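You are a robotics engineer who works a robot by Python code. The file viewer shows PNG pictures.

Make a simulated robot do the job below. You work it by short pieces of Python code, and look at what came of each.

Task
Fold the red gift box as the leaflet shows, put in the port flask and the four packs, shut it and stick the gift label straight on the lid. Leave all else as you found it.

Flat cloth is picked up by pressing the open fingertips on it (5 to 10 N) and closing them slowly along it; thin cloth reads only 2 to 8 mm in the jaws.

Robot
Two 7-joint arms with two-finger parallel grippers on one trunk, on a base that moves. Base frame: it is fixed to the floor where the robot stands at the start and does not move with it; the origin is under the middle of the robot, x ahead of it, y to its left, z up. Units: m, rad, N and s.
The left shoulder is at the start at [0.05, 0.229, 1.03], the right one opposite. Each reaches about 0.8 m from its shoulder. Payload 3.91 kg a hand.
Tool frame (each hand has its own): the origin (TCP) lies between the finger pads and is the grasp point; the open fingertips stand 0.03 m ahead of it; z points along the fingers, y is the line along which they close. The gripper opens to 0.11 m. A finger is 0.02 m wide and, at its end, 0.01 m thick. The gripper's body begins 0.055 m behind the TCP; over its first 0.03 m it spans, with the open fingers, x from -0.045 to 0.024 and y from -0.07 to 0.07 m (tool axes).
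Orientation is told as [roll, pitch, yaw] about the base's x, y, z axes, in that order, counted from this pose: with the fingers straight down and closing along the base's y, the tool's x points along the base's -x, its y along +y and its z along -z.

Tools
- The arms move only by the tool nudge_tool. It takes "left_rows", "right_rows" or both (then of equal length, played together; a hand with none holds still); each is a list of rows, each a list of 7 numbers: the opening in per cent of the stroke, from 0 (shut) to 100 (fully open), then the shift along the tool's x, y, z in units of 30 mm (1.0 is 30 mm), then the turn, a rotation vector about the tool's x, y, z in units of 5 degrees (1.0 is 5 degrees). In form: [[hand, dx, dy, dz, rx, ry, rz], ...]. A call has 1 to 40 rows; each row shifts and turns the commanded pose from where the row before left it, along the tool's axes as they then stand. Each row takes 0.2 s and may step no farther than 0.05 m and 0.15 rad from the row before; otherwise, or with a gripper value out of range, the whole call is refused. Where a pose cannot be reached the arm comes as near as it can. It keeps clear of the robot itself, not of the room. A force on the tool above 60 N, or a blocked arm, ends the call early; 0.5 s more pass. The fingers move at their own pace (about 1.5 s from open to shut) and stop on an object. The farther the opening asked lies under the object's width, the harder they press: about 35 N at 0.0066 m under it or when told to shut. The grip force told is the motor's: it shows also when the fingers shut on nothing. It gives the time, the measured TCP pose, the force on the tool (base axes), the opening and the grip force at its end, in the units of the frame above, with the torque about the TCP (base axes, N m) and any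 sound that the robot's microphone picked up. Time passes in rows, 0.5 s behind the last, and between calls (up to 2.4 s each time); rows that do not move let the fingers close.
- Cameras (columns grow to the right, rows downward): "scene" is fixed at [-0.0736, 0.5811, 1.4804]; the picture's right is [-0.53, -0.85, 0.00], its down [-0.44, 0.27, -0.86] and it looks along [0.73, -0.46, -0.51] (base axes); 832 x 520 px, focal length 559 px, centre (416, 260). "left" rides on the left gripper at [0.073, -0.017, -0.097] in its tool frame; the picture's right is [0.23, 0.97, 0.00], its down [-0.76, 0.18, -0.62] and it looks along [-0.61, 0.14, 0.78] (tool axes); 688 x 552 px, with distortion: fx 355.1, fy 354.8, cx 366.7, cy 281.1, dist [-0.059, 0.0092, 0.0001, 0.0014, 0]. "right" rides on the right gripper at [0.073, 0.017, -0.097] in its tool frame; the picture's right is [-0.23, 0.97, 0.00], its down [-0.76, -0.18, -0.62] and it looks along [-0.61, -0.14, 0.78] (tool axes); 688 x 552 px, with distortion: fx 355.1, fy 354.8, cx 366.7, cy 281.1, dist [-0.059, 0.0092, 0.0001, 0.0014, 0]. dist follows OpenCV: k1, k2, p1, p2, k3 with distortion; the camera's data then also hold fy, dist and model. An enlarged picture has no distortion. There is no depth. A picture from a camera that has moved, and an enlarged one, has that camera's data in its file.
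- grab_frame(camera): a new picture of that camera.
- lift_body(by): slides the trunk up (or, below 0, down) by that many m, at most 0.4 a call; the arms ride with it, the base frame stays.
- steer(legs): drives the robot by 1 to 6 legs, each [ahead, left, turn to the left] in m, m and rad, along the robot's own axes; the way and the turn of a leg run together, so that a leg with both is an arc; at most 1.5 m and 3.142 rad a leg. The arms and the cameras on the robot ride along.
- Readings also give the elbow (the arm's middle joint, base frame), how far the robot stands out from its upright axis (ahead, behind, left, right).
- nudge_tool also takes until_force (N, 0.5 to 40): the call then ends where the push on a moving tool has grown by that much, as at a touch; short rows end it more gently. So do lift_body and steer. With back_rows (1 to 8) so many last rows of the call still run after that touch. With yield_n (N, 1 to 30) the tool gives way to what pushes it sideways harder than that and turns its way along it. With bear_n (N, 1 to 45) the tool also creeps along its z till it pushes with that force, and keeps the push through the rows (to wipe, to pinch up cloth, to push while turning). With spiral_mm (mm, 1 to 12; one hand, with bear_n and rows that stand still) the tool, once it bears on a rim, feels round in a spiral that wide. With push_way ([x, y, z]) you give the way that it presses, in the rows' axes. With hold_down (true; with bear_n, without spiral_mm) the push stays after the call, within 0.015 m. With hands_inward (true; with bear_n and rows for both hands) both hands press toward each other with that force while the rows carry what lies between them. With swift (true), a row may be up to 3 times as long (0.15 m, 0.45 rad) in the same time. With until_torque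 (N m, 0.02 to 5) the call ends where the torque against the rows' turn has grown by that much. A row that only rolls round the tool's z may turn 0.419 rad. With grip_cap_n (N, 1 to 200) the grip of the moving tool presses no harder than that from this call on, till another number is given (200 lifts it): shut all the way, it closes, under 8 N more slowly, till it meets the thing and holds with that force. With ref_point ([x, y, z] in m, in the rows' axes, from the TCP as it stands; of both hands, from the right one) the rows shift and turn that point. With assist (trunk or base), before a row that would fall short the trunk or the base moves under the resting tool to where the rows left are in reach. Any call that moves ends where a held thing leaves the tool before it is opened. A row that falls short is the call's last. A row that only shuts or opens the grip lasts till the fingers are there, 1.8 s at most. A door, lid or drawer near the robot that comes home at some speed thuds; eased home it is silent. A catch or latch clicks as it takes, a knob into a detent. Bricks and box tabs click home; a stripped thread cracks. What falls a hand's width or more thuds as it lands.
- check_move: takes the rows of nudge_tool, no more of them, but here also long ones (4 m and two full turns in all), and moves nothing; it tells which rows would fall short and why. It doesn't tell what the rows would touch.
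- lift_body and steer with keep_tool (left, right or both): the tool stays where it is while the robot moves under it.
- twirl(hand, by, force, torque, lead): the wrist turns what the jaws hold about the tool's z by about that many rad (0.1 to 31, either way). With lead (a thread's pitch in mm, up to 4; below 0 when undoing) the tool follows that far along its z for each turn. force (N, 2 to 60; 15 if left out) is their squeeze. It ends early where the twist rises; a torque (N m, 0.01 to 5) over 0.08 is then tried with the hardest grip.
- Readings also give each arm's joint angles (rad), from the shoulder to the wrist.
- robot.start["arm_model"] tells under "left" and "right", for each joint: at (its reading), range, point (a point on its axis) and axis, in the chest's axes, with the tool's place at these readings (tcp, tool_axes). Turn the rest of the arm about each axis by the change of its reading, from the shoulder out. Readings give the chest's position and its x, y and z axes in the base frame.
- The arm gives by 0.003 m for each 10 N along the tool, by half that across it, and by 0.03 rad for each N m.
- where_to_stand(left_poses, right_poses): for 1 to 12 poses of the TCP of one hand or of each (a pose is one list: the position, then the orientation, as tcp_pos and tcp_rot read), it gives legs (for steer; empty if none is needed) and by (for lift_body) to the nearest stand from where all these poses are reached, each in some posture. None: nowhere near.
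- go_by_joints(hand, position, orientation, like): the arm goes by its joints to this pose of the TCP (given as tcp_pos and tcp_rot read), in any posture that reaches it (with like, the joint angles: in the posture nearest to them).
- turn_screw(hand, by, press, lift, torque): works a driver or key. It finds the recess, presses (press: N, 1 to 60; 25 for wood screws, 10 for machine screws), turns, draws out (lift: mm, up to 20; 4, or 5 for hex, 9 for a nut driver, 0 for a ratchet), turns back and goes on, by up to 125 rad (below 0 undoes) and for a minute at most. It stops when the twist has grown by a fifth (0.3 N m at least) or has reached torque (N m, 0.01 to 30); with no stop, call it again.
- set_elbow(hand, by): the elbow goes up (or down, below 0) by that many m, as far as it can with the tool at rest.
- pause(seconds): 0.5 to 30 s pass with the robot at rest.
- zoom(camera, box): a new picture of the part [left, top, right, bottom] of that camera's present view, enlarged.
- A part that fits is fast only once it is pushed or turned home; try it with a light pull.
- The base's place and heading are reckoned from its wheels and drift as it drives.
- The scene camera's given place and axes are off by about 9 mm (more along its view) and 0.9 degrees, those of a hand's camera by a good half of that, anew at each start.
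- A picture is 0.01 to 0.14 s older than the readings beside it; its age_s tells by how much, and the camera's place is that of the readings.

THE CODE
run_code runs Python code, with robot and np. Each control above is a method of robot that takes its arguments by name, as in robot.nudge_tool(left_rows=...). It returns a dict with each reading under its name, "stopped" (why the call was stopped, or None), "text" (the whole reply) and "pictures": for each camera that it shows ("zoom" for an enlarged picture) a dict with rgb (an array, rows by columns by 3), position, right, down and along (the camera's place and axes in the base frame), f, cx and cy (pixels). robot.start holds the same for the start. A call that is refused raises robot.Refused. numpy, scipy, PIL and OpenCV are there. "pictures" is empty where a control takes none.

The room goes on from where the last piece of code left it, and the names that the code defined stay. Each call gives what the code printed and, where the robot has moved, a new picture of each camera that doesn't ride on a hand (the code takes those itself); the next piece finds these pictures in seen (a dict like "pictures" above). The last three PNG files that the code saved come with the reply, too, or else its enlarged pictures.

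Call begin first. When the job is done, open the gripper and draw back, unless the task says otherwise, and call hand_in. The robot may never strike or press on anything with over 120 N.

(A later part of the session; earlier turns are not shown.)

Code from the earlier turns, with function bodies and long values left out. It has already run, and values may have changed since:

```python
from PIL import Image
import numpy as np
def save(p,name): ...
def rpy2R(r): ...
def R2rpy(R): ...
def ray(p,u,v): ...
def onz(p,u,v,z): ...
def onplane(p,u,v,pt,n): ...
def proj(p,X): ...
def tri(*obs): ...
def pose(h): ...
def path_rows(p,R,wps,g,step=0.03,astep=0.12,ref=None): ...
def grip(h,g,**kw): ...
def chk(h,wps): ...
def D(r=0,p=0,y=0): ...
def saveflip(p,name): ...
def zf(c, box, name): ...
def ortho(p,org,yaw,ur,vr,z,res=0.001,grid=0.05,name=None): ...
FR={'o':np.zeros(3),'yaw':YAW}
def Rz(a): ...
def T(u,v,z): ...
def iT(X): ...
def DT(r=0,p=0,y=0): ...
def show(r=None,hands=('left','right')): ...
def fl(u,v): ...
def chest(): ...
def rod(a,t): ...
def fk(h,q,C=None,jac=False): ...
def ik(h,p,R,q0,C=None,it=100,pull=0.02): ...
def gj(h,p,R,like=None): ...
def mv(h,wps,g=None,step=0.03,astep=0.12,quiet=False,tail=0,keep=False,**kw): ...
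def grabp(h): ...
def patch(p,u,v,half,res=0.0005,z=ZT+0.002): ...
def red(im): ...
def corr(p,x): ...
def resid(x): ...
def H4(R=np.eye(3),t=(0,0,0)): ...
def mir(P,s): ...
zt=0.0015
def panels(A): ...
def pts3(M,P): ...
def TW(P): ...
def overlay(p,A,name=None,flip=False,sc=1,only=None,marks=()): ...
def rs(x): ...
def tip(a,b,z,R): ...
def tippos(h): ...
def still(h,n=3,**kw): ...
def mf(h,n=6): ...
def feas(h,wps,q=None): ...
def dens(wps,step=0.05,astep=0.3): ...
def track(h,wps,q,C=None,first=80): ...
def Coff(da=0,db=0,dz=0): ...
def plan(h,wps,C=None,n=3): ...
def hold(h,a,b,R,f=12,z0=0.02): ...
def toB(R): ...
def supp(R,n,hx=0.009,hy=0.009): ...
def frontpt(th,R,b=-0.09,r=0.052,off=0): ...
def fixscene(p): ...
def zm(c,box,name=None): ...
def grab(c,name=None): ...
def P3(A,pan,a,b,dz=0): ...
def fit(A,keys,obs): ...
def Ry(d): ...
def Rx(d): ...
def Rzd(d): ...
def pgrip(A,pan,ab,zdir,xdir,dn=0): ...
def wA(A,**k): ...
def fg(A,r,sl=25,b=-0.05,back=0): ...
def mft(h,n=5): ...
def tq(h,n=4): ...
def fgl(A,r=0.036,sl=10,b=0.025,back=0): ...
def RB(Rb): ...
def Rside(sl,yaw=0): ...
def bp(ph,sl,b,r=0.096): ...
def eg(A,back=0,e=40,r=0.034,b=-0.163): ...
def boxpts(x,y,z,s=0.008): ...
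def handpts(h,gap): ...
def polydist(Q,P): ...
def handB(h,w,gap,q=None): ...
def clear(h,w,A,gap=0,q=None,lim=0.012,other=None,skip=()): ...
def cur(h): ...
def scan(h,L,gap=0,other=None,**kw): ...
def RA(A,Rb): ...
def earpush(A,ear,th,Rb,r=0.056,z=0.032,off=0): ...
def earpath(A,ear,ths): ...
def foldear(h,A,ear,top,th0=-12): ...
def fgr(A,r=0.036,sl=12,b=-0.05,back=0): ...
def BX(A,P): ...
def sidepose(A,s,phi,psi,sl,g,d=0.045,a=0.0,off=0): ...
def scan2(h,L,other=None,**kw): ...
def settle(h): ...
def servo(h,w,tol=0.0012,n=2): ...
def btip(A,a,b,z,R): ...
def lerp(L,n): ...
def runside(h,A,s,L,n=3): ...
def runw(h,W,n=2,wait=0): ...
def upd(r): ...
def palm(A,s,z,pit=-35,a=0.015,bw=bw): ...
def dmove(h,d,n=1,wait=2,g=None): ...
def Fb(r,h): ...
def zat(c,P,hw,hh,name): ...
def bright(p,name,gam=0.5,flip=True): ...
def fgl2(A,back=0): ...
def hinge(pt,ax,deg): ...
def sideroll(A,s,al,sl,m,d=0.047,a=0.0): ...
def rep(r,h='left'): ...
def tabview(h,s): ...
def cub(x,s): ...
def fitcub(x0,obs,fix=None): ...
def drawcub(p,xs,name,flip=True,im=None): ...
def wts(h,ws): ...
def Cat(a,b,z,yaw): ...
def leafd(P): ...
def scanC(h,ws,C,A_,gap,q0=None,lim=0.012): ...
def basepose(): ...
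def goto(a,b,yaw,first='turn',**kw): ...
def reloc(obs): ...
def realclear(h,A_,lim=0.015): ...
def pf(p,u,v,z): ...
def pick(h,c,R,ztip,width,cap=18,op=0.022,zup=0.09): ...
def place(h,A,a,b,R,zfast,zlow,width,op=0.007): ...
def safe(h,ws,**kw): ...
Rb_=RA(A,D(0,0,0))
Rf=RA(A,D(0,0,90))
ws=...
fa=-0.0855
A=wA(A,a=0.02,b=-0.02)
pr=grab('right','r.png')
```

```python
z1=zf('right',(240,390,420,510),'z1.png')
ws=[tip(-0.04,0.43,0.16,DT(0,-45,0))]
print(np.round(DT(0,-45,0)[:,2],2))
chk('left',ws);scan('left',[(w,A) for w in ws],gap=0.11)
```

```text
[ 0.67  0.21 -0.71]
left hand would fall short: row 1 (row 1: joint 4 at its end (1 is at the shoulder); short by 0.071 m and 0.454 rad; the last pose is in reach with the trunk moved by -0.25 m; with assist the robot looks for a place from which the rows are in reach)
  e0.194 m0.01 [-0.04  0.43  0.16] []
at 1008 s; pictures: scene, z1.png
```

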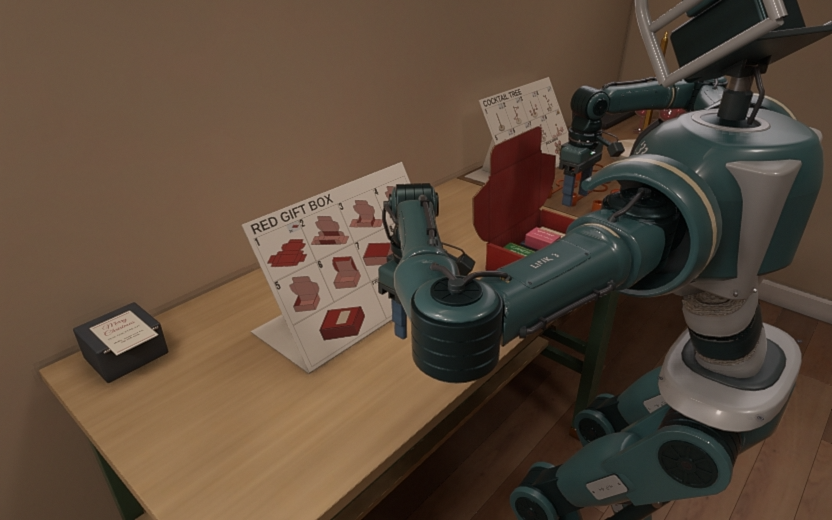

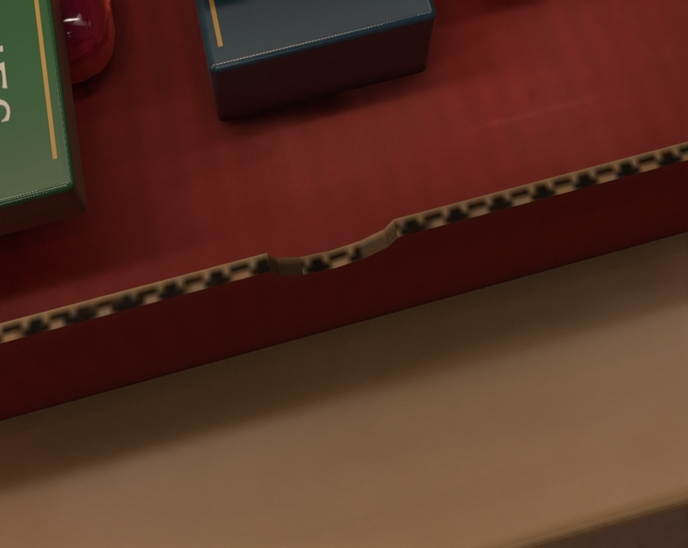

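```python
def tuckg(A,s=-1,t=45,cam=1,back=0,b=0.065,r=0.024):
    c,sn=np.cos(np.radians(t)),np.sin(np.radians(t))
    z=np.array([-c,-s*sn,0]);x=cam*np.array([-sn,s*c,0])
    P=np.array([0.32+r,s*b,0])-back*z
    return pgrip(A,'T',P[:2],z,x)
def dustg(A,s,t=15,back=0,r=0.022,a=0.252,cam=1):
    c,sn=np.cos(np.radians(t)),np.sin(np.radians(t))
    z=np.array([-sn,-s*c,0]);x=cam*np.array([c,-s*sn,0])
    P=np.array([a,s*(0.117+r),0])-back*z
    return pgrip(A,'D'+('l' if s>0 else 'r'),P[:2],z,x)
def Vside(A,s,al=35,ap=0.125,r=0.035,Dang=95,off=0,be=0,cam=1):
    """V round the lid/dust corner; returns pose, gap"""
    M=panels(A)['L'][0];e=M[:3,0];n=M[:3,2];u=-s*M[:3,1]
    C=(M@np.array([0.157+ap,s*0.117,zt,1]))[:3]
    al_,Dr_=np.radians(al),np.radians(Dang)
    fd=-np.cos(Dr_)*u+np.sin(Dr_)*n; fo=-np.sin(Dr_)*u-np.cos(Dr_)*n
    Plo=C+r*fd+0.0015*fo
    z=np.cos(al_)*u+np.sin(al_)*n;y=-np.sin(al_)*u+np.cos(al_)*n
    g=((Plo-C)@n+0.0015)/np.cos(al_)
    mid=Plo-g/2*y
    be_=np.radians(be);z2=np.cos(be_)*z-np.sin(be_)*e;x=cam*(np.cos(be_)*e+np.sin(be_)*z)
    R=Rz(FR['yaw'])@np.c_[x,np.cross(z2,x),z2]
    return tip(*(mid-off*z2-0.01*abs(np.tan(be_))*z2),R),g
def Vfront(A,al=35,r=0.04,b=0,off=0,cs=-1):
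    M=panels(A)['L'][0];e=M[:3,0];n=M[:3,2];u=-e
    C=(M@np.array([0.32,b,zt,1]))[:3]
    al_,Dr_=np.radians(al),np.radians(A['T'])
    fd=-np.cos(Dr_)*u+np.sin(Dr_)*n; fo=-np.sin(Dr_)*u-np.cos(Dr_)*n
    Plo=C+r*fd+0.0015*fo
    z=np.cos(al_)*u+np.sin(al_)*n;y=-np.sin(al_)*u+np.cos(al_)*n
    g=((Plo-C)@n+0.0015)/np.cos(al_);mid=Plo-g/2*y
    x=cs*M[:3,1];R=Rz(FR['yaw'])@np.c_[x,np.cross(z,x),z]
    return tip(*(mid-off*z),R),g
A=wA(A,a=0.017,b=-0.018,L=0,T=0,Dl=0)
print(np.round(panels(A)['L'][0][:3,:3],2))
for C in [(-0.46,-0.02,0.38,0),(-0.46,-0.02,0.45,0)]:
    CC=Cat(*C);print('==',C)
    for t in (45,70):
      for cam in (1,-1):
        print('tuck t',t,'cam',cam);plan('right',[tuckg(wA(A,T=x),-1,t,cam) for x in (0,25,50,75,100)],CC,n=2)
    for h,s in(('right',-1),('left',1)):
        ws=[dustg(wA(A,L=x,Dl=0,Dr=0),s) for x in (0,30,62,30,5)]+[dustg(wA(A,L=5,Dl=x,Dr=x),s) for x in (30,60,93)]
        print('dust',h);plan(h,ws,CC,n=2)
        for be in (0,25):
            print('V',h,be);plan(h,[Vside(wA(A,L=x),s,be=be)[0] for x in (31,50,66)],CC,n=2)
```

```text
[[ 0.02  0.   -1.  ]
 [ 0.    1.    0.  ]
 [ 1.    0.    0.02]]
== (-0.46, -0.02, 0.38, 0)
tuck t 45 cam 1
  seed 4 err 0.0000 marg 0.48 [ 1.33  0.5  -1.    1.23  1.84 -1.44 -0.89] [ 0.49  0.74 -0.78  1.94  0.24 -0.06 -1.05] elbow z 0.18
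  seed 2 err 0.0000 marg 0.48 [ 1.37  0.53 -1.08  1.23  1.9  -1.4  -0.9 ] [ 0.5   0.75 -0.78  1.94  0.15 -0.06 -0.96] elbow z 0.18
  seed 0 err 0.0000 marg 0.48 [ 1.42  0.55 -1.17  1.23  1.97 -1.35 -0.92] [ 0.5   0.75 -0.79  1.94  0.07 -0.06 -0.88] elbow z 0.18
tuck t 45 cam -1
  seed 2 err 0.0000 marg 0.48 [ 1.43  0.55 -1.19  1.23  1.98 -1.35  2.22] [ 0.49  0.74 -0.77  1.94  0.29 -0.06  2.03] elbow z 0.18
  seed 0 err 0.0000 marg 0.48 [ 1.49  0.57 -1.3   1.23  2.07 -1.3   2.19] [ 0.49  0.74 -0.78  1.94  0.24 -0.06  2.09] elbow z 0.18
tuck t 70 cam 1
  seed 3 err 0.0000 marg 0.83 [ 1.5   0.68 -1.59  1.23 -0.39  1.04  1.71] [ 0.71  0.76 -0.83  1.63 -0.62  0.6  -0.07] elbow z 0.21
  seed 5 err 0.0000 marg 0.83 [ 1.29  0.65 -1.21  1.23 -0.71  1.13  1.88] [ 0.6   0.67 -0.65  1.63 -0.85  0.68  0.08] elbow z 0.18
  seed 0 err 0.0000 marg 0.16 [ 1.1   0.56 -0.84  1.23  2.13 -1.27 -1.14] [ 0.44  0.36 -0.23  1.63  1.82 -1.   -2.84] elbow z 0.12
tuck t 70 cam -1
  seed 2 err 0.0000 marg 0.72 [ 1.11  0.57 -0.87  1.23  2.14 -1.26  2.  ] [ 0.46  0.43 -0.31  1.63  1.91 -0.92  0.27] elbow z 0.13
  seed 0 err 0.0000 marg 0.64 [ 1.16  0.6  -0.96  1.23  2.22 -1.22  1.97] [ 0.46  0.45 -0.33  1.63  1.93 -0.9   0.26] elbow z 0.14
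dust right
  seed 5 err 0.0000 marg 0.38 [ 1.    0.65 -0.96  1.02 -0.76  1.33 -1.53] [ 1.13  0.63 -1.7   2.09 -0.32 -1.54 -1.42] elbow z 0.18
  seed 3 err 0.0000 marg 0.38 [ 0.94  0.61 -0.81  1.02 -0.88  1.38 -1.49] [ 1.13  0.63 -1.7   2.09 -0.32 -1.54 -1.42] elbow z 0.16
  seed 0 err 0.0620 marg 0.01 [ 0.94  0.61 -0.82  1.02  2.27 -1.37  1.65] [-0.11 -0.39 -0.17  2.09 -0.44 -0.61  2.99] elbow z 0.07
V right 0
  seed 9 err 0.0000 marg 0.31 [ 1.22  0.53 -1.34  0.91 -0.59  1.7  -2.21] [ 1.03  0.82 -1.24  1.5  -0.9   1.21 -2.53] elbow z 0.27
  seed 1 err 0.0000 marg 0.30 [ 1.21  0.53 -1.32  0.91 -0.6   1.7  -2.2 ] [ 1.02  0.82 -1.23  1.5  -0.9   1.22 -2.53] elbow z 0.27
  seed 0 err 0.0000 marg 0.24 [ 1.11  0.49 -1.07  0.91  2.35 -1.77  1.02] [ 0.85  0.76 -0.97  1.5   2.07 -1.33  0.69] elbow z 0.23
V right 25
  seed 2 err 0.0000 marg 0.57 [ 1.16  0.71 -1.11  1.38  2.09 -1.43  1.28] [ 0.85  1.   -1.07  1.94  1.69 -0.85  1.09] elbow z 0.27
  seed 0 err 0.0000 marg 0.57 [ 1.22  0.73 -1.21  1.38  2.16 -1.39  1.25] [ 0.92  1.02 -1.16  1.94  1.73 -0.81  1.08] elbow z 0.28
dust left
  seed 5 err 0.0000 marg 0.38 [ 1.    0.66 -0.96  1.01 -0.76  1.34 -1.54] [ 1.13  0.65 -1.7   2.09 -0.32 -1.53 -1.42] elbow z 0.18
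  seed 3 err 0.0000 marg 0.38 [ 0.94  0.62 -0.81  1.01 -0.88  1.39 -1.49] [ 1.13  0.65 -1.7   2.09 -0.32 -1.53 -1.42] elbow z 0.16
  seed 0 err 0.0558 marg 0.01 [ 0.95  0.62 -0.83  1.02  2.28 -1.38  1.64] [-0.11 -0.39 -0.16  2.09 -0.42 -0.62  2.99] elbow z 0.07
V left 0
  seed 9 err 0.0000 marg 0.30 [ 1.22  0.53 -1.34  0.9  -0.59  1.71 -2.21] [ 1.03  0.83 -1.24  1.5  -0.89  1.22 -2.54] elbow z 0.27
  seed 1 err 0.0000 marg 0.30 [ 1.21  0.53 -1.32  0.9  -0.6   1.71 -2.21] [ 1.02  0.83 -1.24  1.5  -0.9   1.22 -2.54] elbow z 0.27
  seed 0 err 0.0000 marg 0.24 [ 1.12  0.5  -1.08  0.9   2.37 -1.77  1.01] [ 0.86  0.77 -0.97  1.5   2.08 -1.33  0.68] elbow z 0.24
V left 25
  seed 9 err 0.0000 marg 0.57 [ 1.29  0.75 -1.33  1.38 -0.91  1.35 -1.93] [ 1.04  1.05 -1.32  1.94 -1.34  0.74 -2.1 ] elbow z 0.30
  seed 1 err 0.0000 marg 0.57 [ 1.26  0.74 -1.27  1.38 -0.94  1.37 -1.91] [ 1.    1.04 -1.27  1.94 -1.36  0.76 -2.09] elbow z 0.29
  seed 0 err 0.0000 marg 0.57 [ 1.23  0.74 -1.23  1.38  2.17 -1.39  1.24] [ 0.93  1.03 -1.18  1.94  1.74 -0.8   1.06] elbow z 0.28
== (-0.46, -0.02, 0.45, 0)
tuck t 45 cam 1
  seed 4 err 0.0000 marg 0.58 [ 1.19  0.5  -0.99  1.23  1.78 -1.37 -0.97] [ 0.39  0.68 -0.79  1.79  0.32  0.11 -1.25] elbow z 0.22
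  seed 2 err 0.0000 marg 0.58 [ 1.24  0.53 -1.08  1.23  1.85 -1.32 -0.99] [ 0.38  0.67 -0.78  1.79  0.21  0.11 -1.15] elbow z 0.22
  seed 0 err 0.0000 marg 0.58 [ 1.3   0.55 -1.19  1.23  1.93 -1.27 -1.  ] [ 0.37  0.66 -0.77  1.79  0.1   0.1  -1.06] elbow z 0.22
tuck t 45 cam -1
  seed 2 err 0.0000 marg 0.58 [ 1.29  0.55 -1.18  1.23  1.92 -1.27  2.14] [ 0.39  0.68 -0.8   1.79  0.34  0.11  1.87] elbow z 0.22
  seed 0 err 0.0000 marg 0.58 [ 1.35  0.57 -1.3   1.23  2.01 -1.22  2.12] [ 0.38  0.67 -0.79  1.79  0.27  0.11  1.93] elbow z 0.22
tuck t 70 cam 1
  seed 3 err 0.0000 marg 0.94 [ 1.36  0.65 -1.57  1.16 -0.41  1.02  1.59] [ 0.58  0.66 -0.79  1.49 -0.6   0.7  -0.26] elbow z 0.25
  seed 5 err 0.0000 marg 0.89 [ 1.16  0.62 -1.2   1.16 -0.73  1.11  1.74] [ 0.49  0.57 -0.6   1.49 -0.83  0.78 -0.12] elbow z 0.22
  seed 0 err 0.0152 marg 0.01 [ 0.99  0.53 -0.85  1.16  2.11 -1.25 -1.28] [ 0.35  0.2  -0.1   1.49  1.75 -1.15 -2.99] elbow z 0.17
tuck t 70 cam -1
  seed 2 err 0.0000 marg 0.75 [ 0.99  0.53 -0.85  1.16  2.11 -1.24  1.86] [ 0.37  0.35 -0.27  1.49  1.93 -1.    0.05] elbow z 0.18
  seed 0 err 0.0000 marg 0.67 [ 1.03  0.56 -0.94  1.16  2.19 -1.21  1.83] [ 0.38  0.36 -0.29  1.49  1.95 -0.98  0.05] elbow z 0.19
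dust right
  seed 3 err 0.0000 marg 0.26 [ 0.89  0.53 -0.83  0.83 -0.89  1.41 -1.67] [ 0.74  0.6  -1.45  1.93 -0.58 -1.36 -1.51] elbow z 0.21
  seed 5 err 0.0000 marg 0.22 [ 0.94  0.56 -0.97  0.83 -0.77  1.37 -1.71] [ 0.72  0.6  -1.42  1.93 -0.59 -1.35 -1.53] elbow z 0.22
  seed 0 err 0.0568 marg 0.01 [ 0.88  0.52 -0.8   0.82  2.22 -1.42  1.48] [-0.18 -0.39 -0.08  1.93 -0.38 -0.37  2.99] elbow z 0.14
V right 0
  seed 9 err 0.0000 marg 0.27 [ 1.14  0.42 -1.38  0.69 -0.62  1.74 -2.38] [ 0.92  0.75 -1.26  1.36 -0.93  1.19 -2.68] elbow z 0.31
  seed 1 err 0.0000 marg 0.26 [ 1.12  0.42 -1.33  0.69 -0.66  1.75 -2.36] [ 0.9   0.74 -1.22  1.36 -0.95  1.21 -2.67] elbow z 0.30
  seed 0 err 0.0000 marg 0.21 [ 1.05  0.4  -1.09  0.69  2.28 -1.8   0.83] [ 0.76  0.69 -0.99  1.36  2.03 -1.31  0.53] elbow z 0.28
V right 25
  seed 9 err 0.0000 marg 0.69 [ 1.17  0.7  -1.34  1.3  -0.96  1.29 -2.04] [ 0.89  0.97 -1.32  1.83 -1.38  0.66 -2.23] elbow z 0.33
  seed 1 err 0.0000 marg 0.69 [ 1.12  0.69 -1.26  1.3  -1.01  1.32 -2.02] [ 0.83  0.97 -1.25  1.83 -1.41  0.69 -2.22] elbow z 0.33
  seed 0 err 0.0000 marg 0.67 [ 1.1   0.69 -1.22  1.3   2.1  -1.34  1.13] [ 0.77  0.95 -1.16  1.83  1.69 -0.73  0.93] elbow z 0.32
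dust left
  seed 3 err 0.0000 marg 0.25 [ 0.89  0.53 -0.83  0.81 -0.89  1.42 -1.68] [ 0.73  0.61 -1.43  1.93 -0.59 -1.35 -1.51] elbow z 0.21
  seed 5 err 0.0000 marg 0.21 [ 0.94  0.56 -0.97  0.81 -0.76  1.38 -1.72] [ 0.7   0.61 -1.4   1.93 -0.6  -1.33 -1.53] elbow z 0.22
  seed 0 err 0.0499 marg 0.01 [ 0.89  0.53 -0.81  0.82  2.24 -1.42  1.47] [-0.17 -0.39 -0.08  1.93 -0.36 -0.38  2.99] elbow z 0.14
V left 0
  seed 9 err 0.0000 marg 0.26 [ 1.14  0.43 -1.39  0.69 -0.62  1.74 -2.39] [ 0.92  0.75 -1.26  1.35 -0.92  1.2  -2.69] elbow z 0.31
  seed 1 err 0.0000 marg 0.25 [ 1.12  0.42 -1.33  0.69 -0.66  1.75 -2.37] [ 0.9   0.75 -1.22  1.35 -0.95  1.21 -2.68] elbow z 0.31
  seed 0 err 0.0000 marg 0.21 [ 1.05  0.4  -1.11  0.69  2.29 -1.8   0.83] [ 0.77  0.7  -1.    1.35  2.04 -1.31  0.52] elbow z 0.28
V left 25
  seed 9 err 0.0000 marg 0.69 [ 1.17  0.71 -1.33  1.3  -0.96  1.3  -2.05] [ 0.88  0.98 -1.31  1.82 -1.37  0.67 -2.24] elbow z 0.33
  seed 1 err 0.0000 marg 0.68 [ 1.12  0.7  -1.26  1.3  -1.01  1.33 -2.03] [ 0.83  0.97 -1.25  1.82 -1.4   0.7  -2.24] elbow z 0.33
  seed 0 err 0.0000 marg 0.67 [ 1.11  0.7  -1.24  1.3   2.12 -1.34  1.12] [ 0.78  0.96 -1.18  1.82  1.71 -0.73  0.91] elbow z 0.32
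at 1008 s; pictures: none, as the robot has not moved
```

```python
def planq(h,ws,C,q0):
    q,e,m,pts=ik(h,ws[0][0],ws[0][1],q0,C,it=80)
    E,M,qs,ze=track(h,ws,q,C,25);print('   err %.4f marg %.2f'%(E,M),np.round(qs[0],2),np.round(qs[-1],2),'elbow z %.2f'%ze);return qs
qF=np.array([1.2,0.7,-1.3,1.4,1.8,-1.4,1.3]);qN=np.array([1.1,0.7,-1.1,1.3,-0.9,1.3,-1.7])
for C in [(-0.46,-0.02,0.38,0),(-0.42,-0.02,0.38,0),(-0.42,-0.02,0.33,0)]:
    CC=Cat(*C);print('==',C)
    for t in (25,35,45):
        ws=[dustg(wA(A,L=x,Dl=0,Dr=0),-1,t,a=0.245) for x in (0,30,62,30,5)]+[dustg(wA(A,L=5,Dl=x,Dr=x),-1,t,a=0.245) for x in (30,60,93)]
        print(t);planq('right',ws,CC,qF);planq('right',ws,CC,qN)
for t in (25,35,45):
    print('t',t)
    for L_,x in [(0,0),(62,0),(5,30),(5,60),(5,93),(20,93),(31,93)]:
        B=wA(A,L=L_,Dl=x,Dr=x,T=69);print('  ',L_,x,clear('right',dustg(B,-1,t,a=0.245),B,0.02,skip=[('finger','Dr')],lim=0.02,other=handB('left',dustg(B,1,t,a=0.245),0.02)))
```

```text
== (-0.46, -0.02, 0.38, 0)
25
   err 0.0699 marg 0.01 [ 0.97  0.62 -0.8   1.09  2.08 -1.38  1.77] [-0.02 -0.39 -0.17  2.11 -0.48 -0.9   2.99] elbow z 0.08
   err 0.1779 marg 0.01 [ 1.13  0.7  -1.16  1.09 -0.79  1.26 -1.46] [ 1.14  0.65 -1.6   2.15 -2.85  1.54  1.62] elbow z 0.13
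35
   err 0.0725 marg 0.01 [ 1.08  0.66 -0.97  1.16  2.02 -1.35  1.87] [ 0.11 -0.39 -0.17  2.1  -0.5  -1.19  2.99] elbow z 0.08
   err 0.0275 marg 0.01 [ 1.22  0.71 -1.24  1.16 -0.92  1.24 -1.33] [ 1.33  0.64 -1.67  2.1  -2.85  1.48  1.65] elbow z 0.23
45
   err 0.0723 marg 0.01 [ 1.21  0.67 -1.12  1.2   1.95 -1.34  1.98] [ 0.25 -0.39 -0.14  2.05 -0.51 -1.46  2.99] elbow z 0.10
   err 0.0000 marg 0.18 [ 1.32  0.7  -1.32  1.2  -1.05  1.25 -1.2 ] [ 1.26  0.64 -1.48  2.05 -2.68  1.5   1.47] elbow z 0.27
== (-0.42, -0.02, 0.38, 0)
25
   err 0.0629 marg 0.01 [ 0.87  0.74 -0.8   1.33  2.11 -1.3   1.84] [-0.17 -0.39 -0.25  2.23 -0.5  -0.89  2.99] elbow z 0.07
   err 0.2730 marg 0.01 [ 1.05  0.83 -1.13  1.33 -0.8   1.17 -1.4 ] [ 0.74  0.64 -1.24  2.34 -2.85  1.61  1.31] elbow z 0.10
35
   err 0.0662 marg 0.01 [ 1.02  0.78 -0.97  1.39  2.04 -1.26  1.95] [-0.03 -0.39 -0.25  2.23 -0.53 -1.2   2.99] elbow z 0.08
   err 0.0558 marg 0.01 [ 1.16  0.84 -1.21  1.39 -0.95  1.17 -1.25] [ 1.38  0.65 -1.77  2.23 -2.85  1.58  1.76] elbow z 0.24
45
   err 0.0664 marg 0.01 [ 1.17  0.79 -1.14  1.43  1.96 -1.27  2.07] [ 0.13 -0.39 -0.22  2.19 -0.54 -1.49  2.99] elbow z 0.09
   err 0.0000 marg 0.13 [ 1.27  0.82 -1.3   1.43 -1.08  1.19 -1.11] [ 1.2   0.66 -1.45  2.19 -2.73  1.61  1.5 ] elbow z 0.27
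== (-0.42, -0.02, 0.33, 0)
25
   err 0.0614 marg 0.01 [ 0.96  0.77 -0.81  1.39  2.14 -1.31  1.94] [-0.05 -0.39 -0.3   2.3  -0.55 -1.09  2.99] elbow z 0.03
   err 0.1235 marg 0.01 [ 1.14  0.86 -1.13  1.39 -0.79  1.19 -1.3 ] [ 1.62  0.6  -1.97  2.3  -2.85  1.65  1.93] elbow z 0.17
35
   err 0.0627 marg 0.01 [ 1.12  0.81 -0.99  1.43  2.08 -1.3   2.04] [ 0.11 -0.39 -0.29  2.28 -0.56 -1.41  2.99] elbow z 0.04
   err 0.0007 marg 0.01 [ 1.26  0.86 -1.22  1.43 -0.92  1.21 -1.17] [ 1.25  0.66 -1.46  2.28 -2.85  1.68  1.53] elbow z 0.23
45
   err 0.0617 marg 0.01 [ 1.28  0.81 -1.15  1.45  2.01 -1.32  2.14] [ 0.28 -0.39 -0.24  2.22 -0.56 -1.68  2.99] elbow z 0.05
   err 0.0000 marg 0.25 [ 1.38  0.83 -1.31  1.45 -1.04  1.25 -1.04] [ 1.44  0.67 -1.52  2.22 -2.53  1.62  1.57] elbow z 0.25
t 25
   0 0 ['finger-L:19']
   62 0 ['finger-L:19']
   5 30 ['finger-L:19']
   5 60 ['finger-L:19']
   5 93 ['finger-L:15']
   20 93 ['finger-L:15']
   31 93 ['finger-L:15', 'body-F:10', 'body-EFr:12', 'body-Sr:12', 'body-Rr:13', 'body-Ir:13']
t 35
   0 0 ['finger-L:18']
   62 0 ['finger-L:18']
   5 30 ['finger-L:18']
   5 60 ['finger-L:18']
   5 93 ['finger-L:14']
   20 93 ['finger-L:14']
   31 93 ['finger-L:14']
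t 45
   0 0 ['finger-L:16']
   62 0 ['finger-L:16']
   5 30 ['finger-L:16']
   5 60 ['finger-L:16']
   5 93 ['finger-L:12', 'body-T:14']
   20 93 ['finger-L:12', 'body-T:14']
   31 93 ['finger-L:12', 'body-T:14']
at 1008 s; pictures: none, as the robot has not moved
```

```python
qF2=np.array([1.2,0.7,-1.3,1.4,1.9,-1.4,-1.2])
for C in [(-0.46,-0.02,0.38,0),(-0.48,-0.02,0.38,0)]:
    CC=Cat(*C);print('==',C)
    for t in (25,30,35,45):
        ws=[dustg(wA(A,L=x,Dl=0,Dr=0),-1,t,a=0.245,cam=-1) for x in (0,30,62,30,5)]+[dustg(wA(A,L=5,Dl=x,Dr=x),-1,t,a=0.245,cam=-1) for x in (30,60,93)]
        print(t);qs=planq('right',ws,CC,qF2)
        if t==30: print(np.round(np.array(qs)[::2],2))
for t in (25,30,35):
    print('t',t)
    for L_,x in [(0,0),(62,0),(5,30),(5,60),(5,93),(20,93),(31,93)]:
        B=wA(A,L=L_,Dl=x,Dr=x,T=69);print('  ',L_,x,clear('right',dustg(B,-1,t,a=0.245,cam=-1),B,0.02,skip=[('finger','Dr'),('finger','L')],lim=0.025,other=handB('left',dustg(B,1,t,a=0.245,cam=-1),0.02)))
```

```text
== (-0.46, -0.02, 0.38, 0)
25
   err 0.0000 marg 0.36 [ 0.95  0.61 -0.77  1.09  2.04 -1.4  -1.36] [ 0.22  0.15 -0.56  2.1  -0.45 -1.22  0.65] elbow z 0.08
30
   err 0.0000 marg 0.36 [ 1.01  0.63 -0.85  1.13  2.02 -1.38 -1.31] [ 0.39  0.31 -0.7   2.11 -0.3  -1.41  0.81] elbow z 0.11
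[[ 1.01  0.63 -0.85  1.13  2.02 -1.38 -1.31]
 [ 0.66  0.84 -0.67  1.63  1.91 -0.99 -1.61]
 [ 0.2   0.79 -0.39  1.8   1.9  -0.73 -2.28]
 [ 0.61  0.79 -0.58  1.63  1.85 -1.05 -1.59]
 [ 0.9   0.63 -0.7   1.23  1.91 -1.37 -1.32]
 [ 0.65  0.86 -0.69  1.78  1.56 -0.78 -0.65]
 [ 0.46  0.75 -0.65  2.1   0.49 -0.86  0.42]
 [ 0.39  0.31 -0.7   2.11 -0.3  -1.41  0.81]]
35
   err 0.0000 marg 0.38 [ 1.06  0.65 -0.93  1.16  1.99 -1.36 -1.26] [ 0.59  0.44 -0.86  2.1  -0.1  -1.53  0.98] elbow z 0.15
45
   err 0.0000 marg 0.43 [ 1.19  0.66 -1.08  1.2   1.92 -1.36 -1.15] [ 1.01  0.59 -1.2   2.05  0.34 -1.58  1.27] elbow z 0.24
== (-0.48, -0.02, 0.38, 0)
25
   err 0.0000 marg 0.43 [ 1.01  0.54 -0.77  0.95  2.03 -1.44 -1.41] [ 0.28  0.16 -0.56  2.04 -0.43 -1.2   0.66] elbow z 0.09
30
   err 0.0000 marg 0.44 [ 1.06  0.56 -0.85  0.99  2.   -1.42 -1.36] [ 0.44  0.31 -0.7   2.04 -0.26 -1.38  0.82] elbow z 0.12
[[ 1.06  0.56 -0.85  0.99  2.   -1.42 -1.36]
 [ 0.71  0.78 -0.68  1.53  1.91 -1.03 -1.63]
 [ 0.26  0.75 -0.41  1.73  1.9  -0.77 -2.29]
 [ 0.66  0.74 -0.59  1.53  1.84 -1.08 -1.62]
 [ 0.96  0.58 -0.71  1.11  1.9  -1.4  -1.37]
 [ 0.7   0.81 -0.7   1.69  1.58 -0.81 -0.69]
 [ 0.52  0.73 -0.67  2.03  0.52 -0.84  0.4 ]
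 [ 0.44  0.31 -0.7   2.04 -0.26 -1.38  0.82]]
35
   err 0.0000 marg 0.45 [ 1.11  0.58 -0.93  1.02  1.98 -1.4  -1.31] [ 0.63  0.43 -0.86  2.03 -0.07 -1.49  0.97] elbow z 0.16
45
   err 0.0000 marg 0.46 [ 1.22  0.59 -1.08  1.07  1.91 -1.39 -1.21] [ 1.01  0.56 -1.16  1.98  0.34 -1.54  1.22] elbow z 0.24
t 25
   0 0 []
   62 0 []
   5 30 []
   5 60 []
   5 93 []
   20 93 ['cam-F:-4', 'cam-EFr:17', 'cam-Sr:21', 'cam-Rr:17', 'cam-Ir:17']
   31 93 ['body-F:25', 'wrist-F:23', 'cam-floor:25', 'cam-F:-7', 'cam-EFr:14', 'cam-Sr:18', 'cam-Rr:21', 'cam-Ir:15', 'cam-table:23']
t 30
   0 0 []
   62 0 []
   5 30 []
   5 60 []
   5 93 ['body-T:18']
   20 93 ['body-T:18', 'cam-F:8', 'cam-EFr:25']
   31 93 ['body-T:18', 'cam-F:0', 'cam-EFr:18', 'cam-Sr:22', 'cam-Rr:21', 'cam-Ir:19']
t 35
   0 0 ['body-Dr:24']
   62 0 ['body-Dr:24']
   5 30 ['body-Dr:24']
   5 60 ['body-T:23', 'body-Dr:24']
   5 93 ['body-T:10', 'body-Dr:24']
   20 93 ['body-T:10', 'body-Dr:24', 'cam-F:20']
   31 93 ['body-T:10', 'body-Dr:24', 'cam-F:7', 'cam-EFr:23', 'cam-Rr:24', 'cam-Ir:24']
at 1008 s; pictures: none, as the robot has not moved
```

```python
seq=[(0,0),(33,0),(66,0),(33,0),(12,0),(12,30),(12,60),(12,93),(24,93),(35,93)]
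for C in [(-0.47,-0.02,0.38,0),(-0.47,-0.02,0.33,0)]:
    CC=Cat(*C);print('==',C)
    for t,cam,q0 in [(40,-1,qF2),(45,-1,qF2),(40,1,qN),(48,1,qN)]:
        ws=[dustg(wA(A,L=L_,Dl=x,Dr=x),-1,t,a=0.24,cam=cam) for L_,x in seq]
        print(t,cam);qs=planq('right',ws,CC,q0)
for t,cam,a_,r_ in [(40,-1,0.235,0.024),(40,-1,0.245,0.028),(45,-1,0.235,0.028),(45,-1,0.225,0.024),(40,1,0.245,0.024),(48,1,0.24,0.026)]:
    print(t,cam,a_,r_)
    for L_,x in [(66,0),(12,60),(35,93)]:
        B=wA(A,L=L_,Dl=x,Dr=x,T=69);print('  ',L_,x,clear('right',dustg(B,-1,t,a=a_,r=r_,cam=cam),B,0.02,skip=[('finger','Dr'),('finger','L'),('body','Dr')],lim=0.025,other=handB('left',dustg(B,1,t,a=a_,r=r_,cam=cam),0.02)))
```

```text
== (-0.47, -0.02, 0.38, 0)
40 -1
   err 0.0000 marg 0.38 [ 1.13  0.62 -1.    1.11  1.95 -1.37 -1.24] [ 0.27  0.48 -0.95  2.05 -0.84 -1.14  1.32] elbow z 0.11
45 -1
   err 0.0000 marg 0.39 [ 1.19  0.63 -1.08  1.14  1.91 -1.37 -1.19] [ 0.49  0.58 -1.15  2.09 -0.64 -1.31  1.39] elbow z 0.15
40 1
   err 0.0735 marg 0.01 [ 1.27  0.67 -1.29  1.11 -0.98  1.26 -1.3 ] [ 1.78  0.01 -2.56  2.06 -2.85  1.78  2.79] elbow z 0.23
48 1
   err 0.0455 marg 0.01 [ 1.35  0.66 -1.35  1.15 -1.08  1.27 -1.2 ] [ 1.84  0.09 -2.56  2.11 -2.85  1.63  2.7 ] elbow z 0.24
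== (-0.47, -0.02, 0.33, 0)
40 -1
   err 0.0000 marg 0.32 [ 1.23  0.64 -1.02  1.15  1.98 -1.41 -1.16] [ 0.53  0.58 -1.13  2.17 -0.66 -1.36  1.34] elbow z 0.10
45 -1
   err 0.0000 marg 0.31 [ 1.29  0.64 -1.09  1.16  1.95 -1.42 -1.12] [ 0.79  0.65 -1.34  2.2  -0.45 -1.5   1.46] elbow z 0.15
40 1
   err 0.0427 marg 0.01 [ 1.37  0.69 -1.3   1.15 -0.96  1.3  -1.22] [ 1.93  0.05 -2.56  2.17 -2.85  1.75  2.74] elbow z 0.22
48 1
   err 0.0221 marg 0.01 [ 1.45  0.67 -1.37  1.17 -1.04  1.33 -1.14] [ 1.98  0.16 -2.56  2.21 -2.85  1.59  2.62] elbow z 0.22
40 -1 0.235 0.024
   66 0 ['finger-Sr:21', 'finger-Rr:21', 'finger-Ir:24']
   12 60 ['body-T:23']
   35 93 ['body-T:11', 'cam-F:9', 'cam-EFr:24']
40 -1 0.245 0.028
   66 0 []
   12 60 ['body-T:20']
   35 93 ['body-T:6', 'cam-F:18']
45 -1 0.235 0.028
   66 0 ['finger-Sr:22', 'finger-Rr:22']
   12 60 ['body-T:18']
   35 93 ['body-T:5', 'cam-F:17']
45 -1 0.225 0.024
   66 0 ['finger-Sr:17', 'finger-Rr:17', 'finger-Ir:20']
   12 60 ['body-T:22']
   35 93 ['body-T:8', 'cam-F:8', 'cam-EFr:24']
40 1 0.245 0.024
   66 0 ['finger-Sr:25', 'finger-Rr:25']
   12 60 []
   35 93 ['body-F:24', 'body-T:24']
48 1 0.24 0.026
   66 0 ['finger-Sr:23', 'finger-Rr:23']
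   12 60 []
   35 93 ['body-T:13', 'wrist-T:24']
at 1008 s; pictures: none, as the robot has not moved
```

```python
goto(-0.475,-0.02,0)
print(tippos('left'),tippos('right'))
ws=[tip(0.0,0.42,0.17,DT(0,-50,0))]
scan('left',[(w,A) for w in ws],gap=0.11)
safe('left',ws,g=100,tail=3)
pl=grab('left','l.png')
```

```text
base [-0.473 -0.017  0.313] None []
[-0.1511  0.3285  0.1593] [-0.1236 -0.2423  0.1871]
  e0.000 m0.41 [-0.    0.42  0.17] []
every row is in reach
t 1013.5 stopped: None
  left p [-0.0248  0.4211  0.1891] rpy [  0.  -49.9  -0.1] F [ 0.3 -0.3  0.9] T [-0.01 -0.02  0.05] gap 0.11 gf 0.0
at 1014 s; pictures: scene, l.png
```

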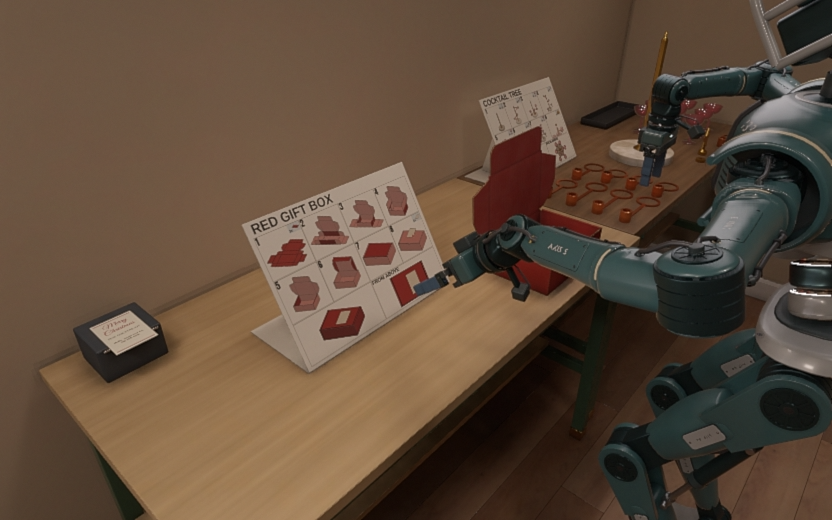

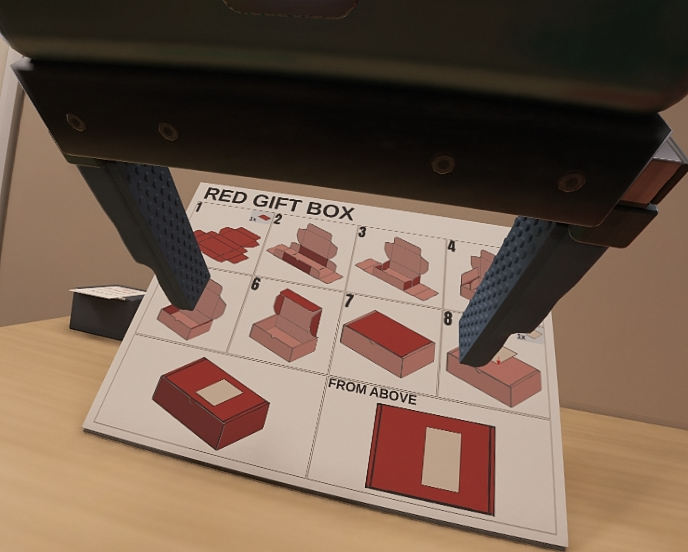

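```python
import cv2
def rect(p,b0,b1,s0,s1,res,name=None,ang=29.5):
    d=np.array([np.sin(np.radians(ang)),0,np.cos(np.radians(ang))])
    bs=np.arange(b1,b0,-res);ss=np.arange(s1,s0,-res)
    Bm,Sm=np.meshgrid(bs,ss)
    X=np.stack([0.13+Sm*d[0],Bm,Sm*d[2]],-1).reshape(-1,3)
    q=proj(p,TW(X)).reshape(len(ss),len(bs),2).astype(np.float32)
    im=cv2.remap(np.asarray(p['rgb']).astype(np.uint8),q[...,0],q[...,1],cv2.INTER_CUBIC)
    if name: Image.fromarray(im).save(name)
    return im
zA=zf('left',(310,360,570,552),'z.png')
imA=rect(zA,0.20,0.44,-0.01,0.14,0.00025,'ra.png')
zB=zf('left',(220,260,560,430),'z2.png')
imB=rect(zB,0.20,0.55,0.10,0.22,0.00035,'rb.png')
zC=zf('left',(120,330,320,480),'z3.png')
```

```text
at 1014 s; pictures: z2.png, rb.png, z3.png
```

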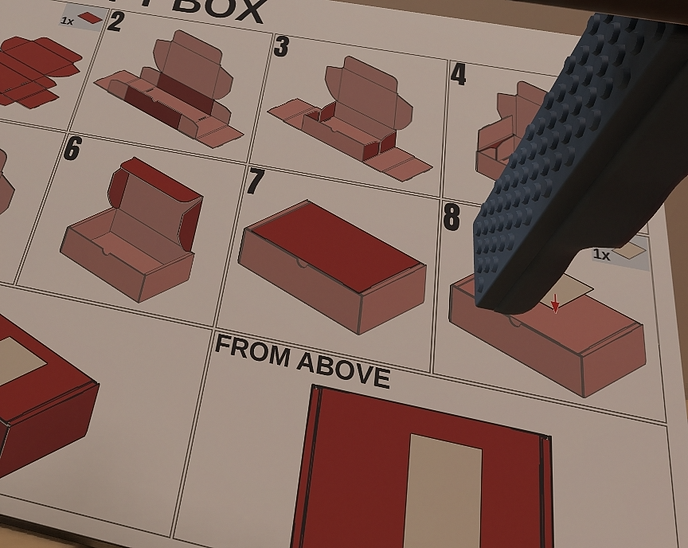

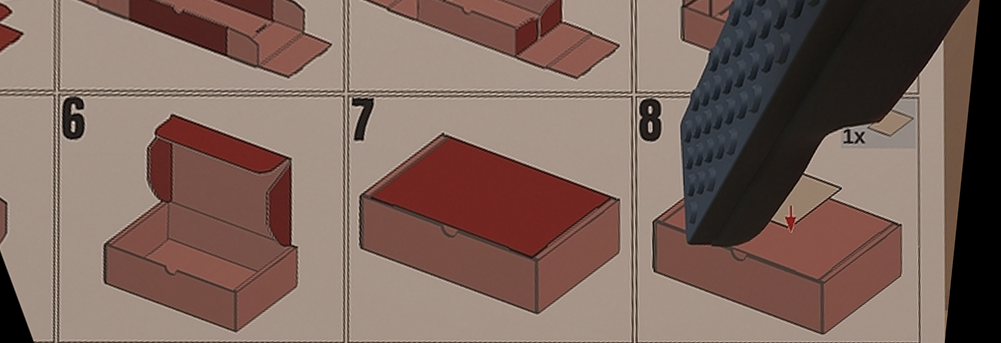

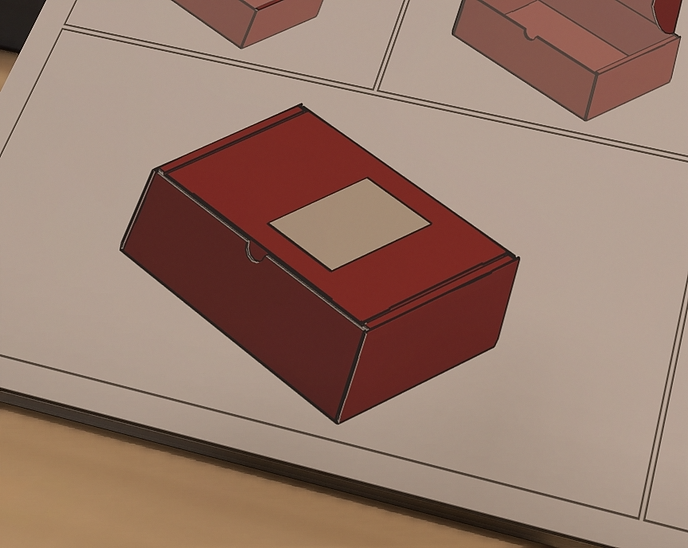

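```python
Image.fromarray(imA).save('ra.png');print(imA.shape)
```

```text
(601, 960, 3)
at 1014 s; pictures: ra.png
```

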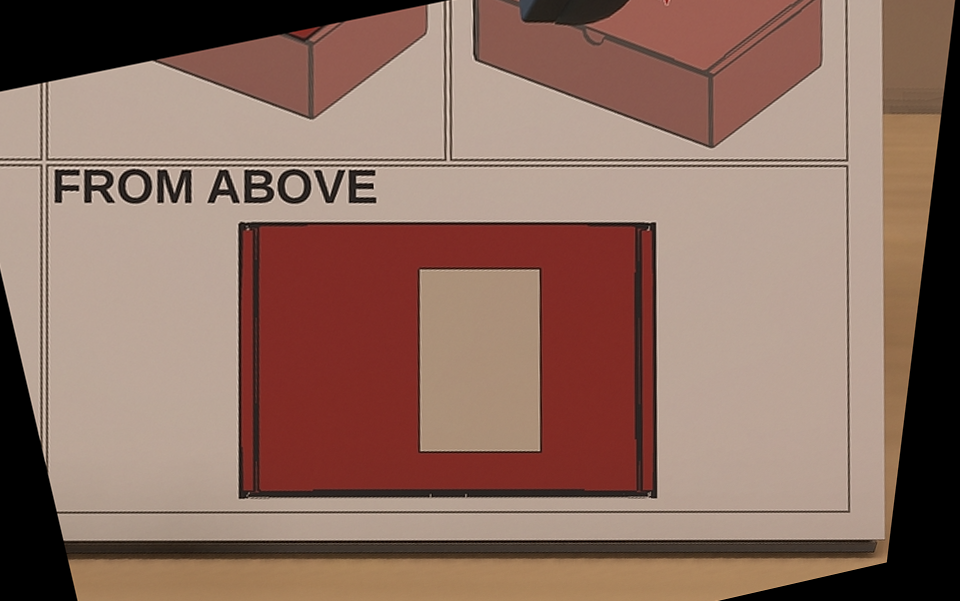

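```python
wl=[tip(-0.05,0.30,0.20,DT(0,-50,-15)),tip(-0.09,0.17,0.24,DT(0,-62,-40))]
wr=[tip(-0.07,-0.24,0.22,DT(0,-30,15)),tip(-0.09,-0.19,0.24,DT(0,-62,40))]
scan('left',[(w,A) for w in wl],gap=0.11);scan('right',[(w,A) for w in wr],gap=0.11)
safe('left',wl,g=100,quiet=True);safe('right',wr,g=100,tail=3)
pl=grab('left','l.png');pr=grab('right','r.png')
overlay(pl,A,'ovl.png',True,sc=1.5);overlay(pr,A,'ovr.png',True,sc=1.5)
```

```text
e0.000 m0.10 [-0.05  0.3   0.2 ] []
  e0.058 m0.01 [-0.09  0.17  0.24] []
  e0.000 m0.08 [-0.07 -0.24  0.22] []
  e0.078 m0.01 [-0.09 -0.19  0.24] []
left hand would fall short: row 2 (row 2: joint 4 at its end (1 is at the shoulder); short by 0.056 m and 0.192 rad; the last pose is in reach with the trunk moved by 0.05 m; with assist the robot looks for a place from which the rows are in reach)
Traceback (most recent call last):
  File "code155", line 4, in <module>
    safe('left',wl,g=100,quiet=True);safe('right',wr,g=100,tail=3)
    ~~~~^^^^^^^^^^^^^^^^^^^^^^^^^^^^
  File "code133", line 3, in safe
    if 'fall short' in t: raise Exception('short')
                          ^^^^^^^^^^^^^^^^^^^^^^^^
Exception: short
at 1014 s; pictures: scene
```

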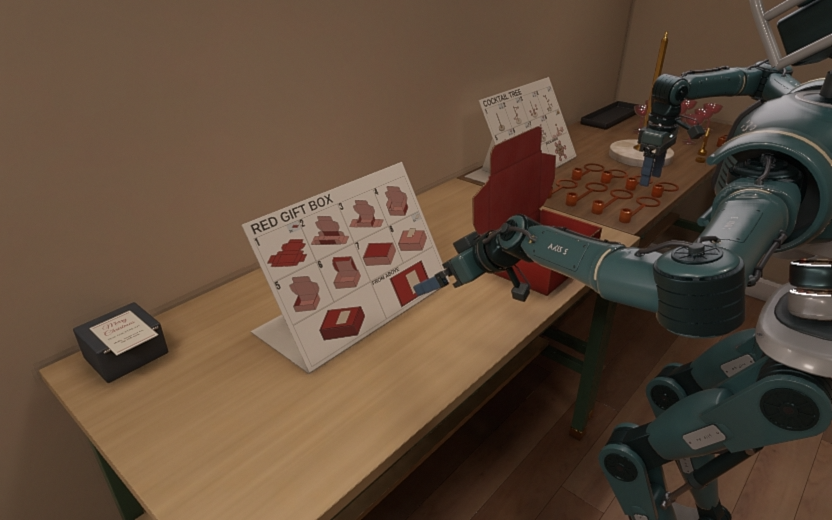

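```python
wl=[tip(-0.01,0.32,0.18,DT(0,-50,-25)),tip(-0.025,0.22,0.19,DT(0,-62,-55))]
wr=[tip(-0.04,-0.27,0.19,DT(0,-30,25)),tip(-0.025,-0.255,0.19,DT(0,-62,55))]
scan('left',[(w,A) for w in wl],gap=0.11);scan('right',[(w,A) for w in wr],gap=0.11)
safe('left',wl,g=100,quiet=True);safe('right',wr,g=100,tail=3)
pl=grab('left','l.png');pr=grab('right','r.png')
overlay(pl,A,'ovl.png',True,sc=1.5);overlay(pr,A,'ovr.png',True,sc=1.5)
```

```text
e0.000 m0.36 [-0.01  0.32  0.18] []
  e0.000 m0.45 [-0.025  0.22   0.19 ] []
  e0.000 m0.24 [-0.04 -0.27  0.19] []
  e0.000 m0.44 [-0.025 -0.255  0.19 ] []
every row is in reach
every row is in reach
t 1019.3 stopped: None
  right p [-0.0391 -0.2771  0.2046] rpy [  0.1 -62.2  55.2] F [ 0.8  0.5 -0.8] T [-0.03 -0.   -0.02] gap 0.1099 gf 0.1
at 1019 s; pictures: scene, r.png, ovl.png, ovr.png
```

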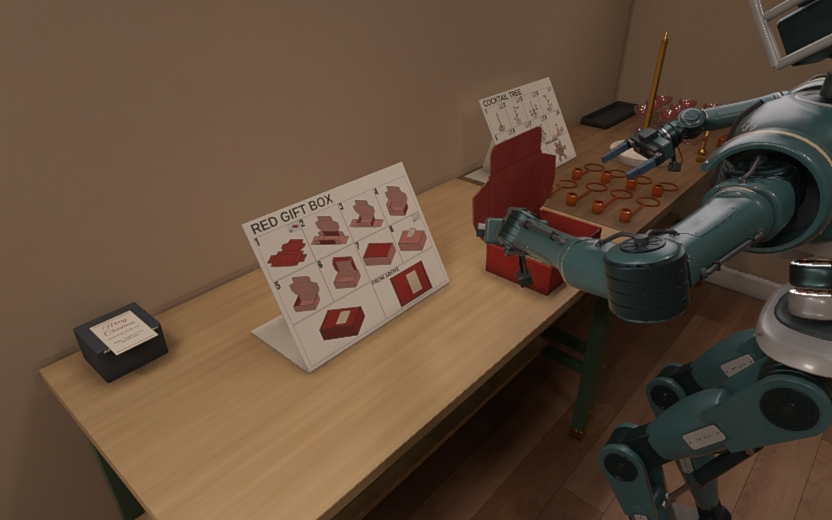

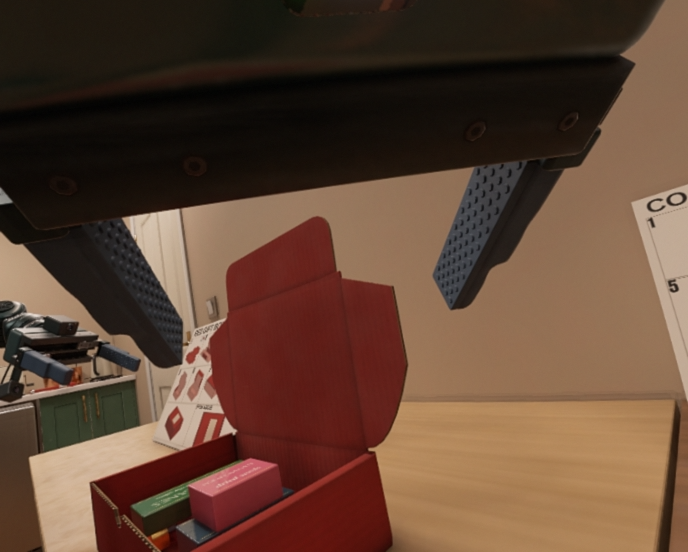

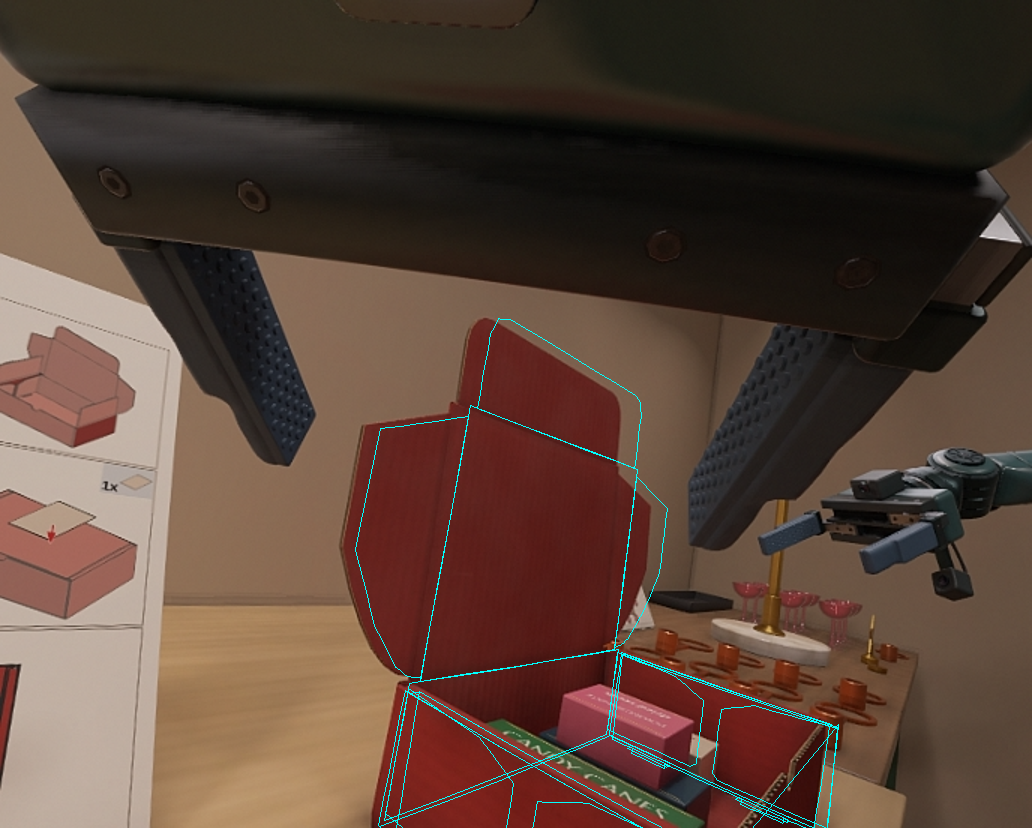

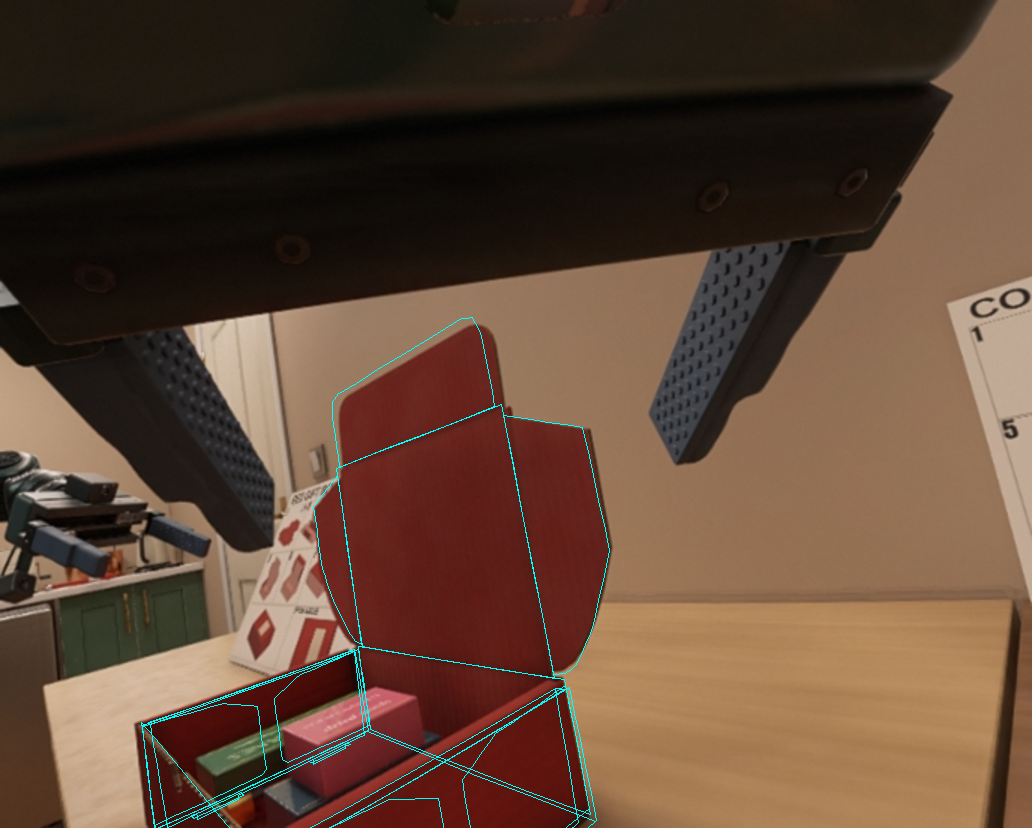

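```python
zl=zf('left',(190,200,590,552),'zl.png');zr=zf('right',(70,200,470,552),'zr.png')
def big(p,name,k=1.5,gam=0.6):
    im=np.asarray(p['rgb']).astype(float)/255
    im=Image.fromarray((im**gam*255).astype(np.uint8)).rotate(180)
    im.resize((int(im.width*k),int(im.height*k)),Image.BICUBIC).save(name)
big(zl,'zl2.png');big(zr,'zr2.png');print(zl['rgb'].shape)
```

```text
(548, 688, 3)
at 1019 s; pictures: zr.png, zl2.png, zr2.png
```

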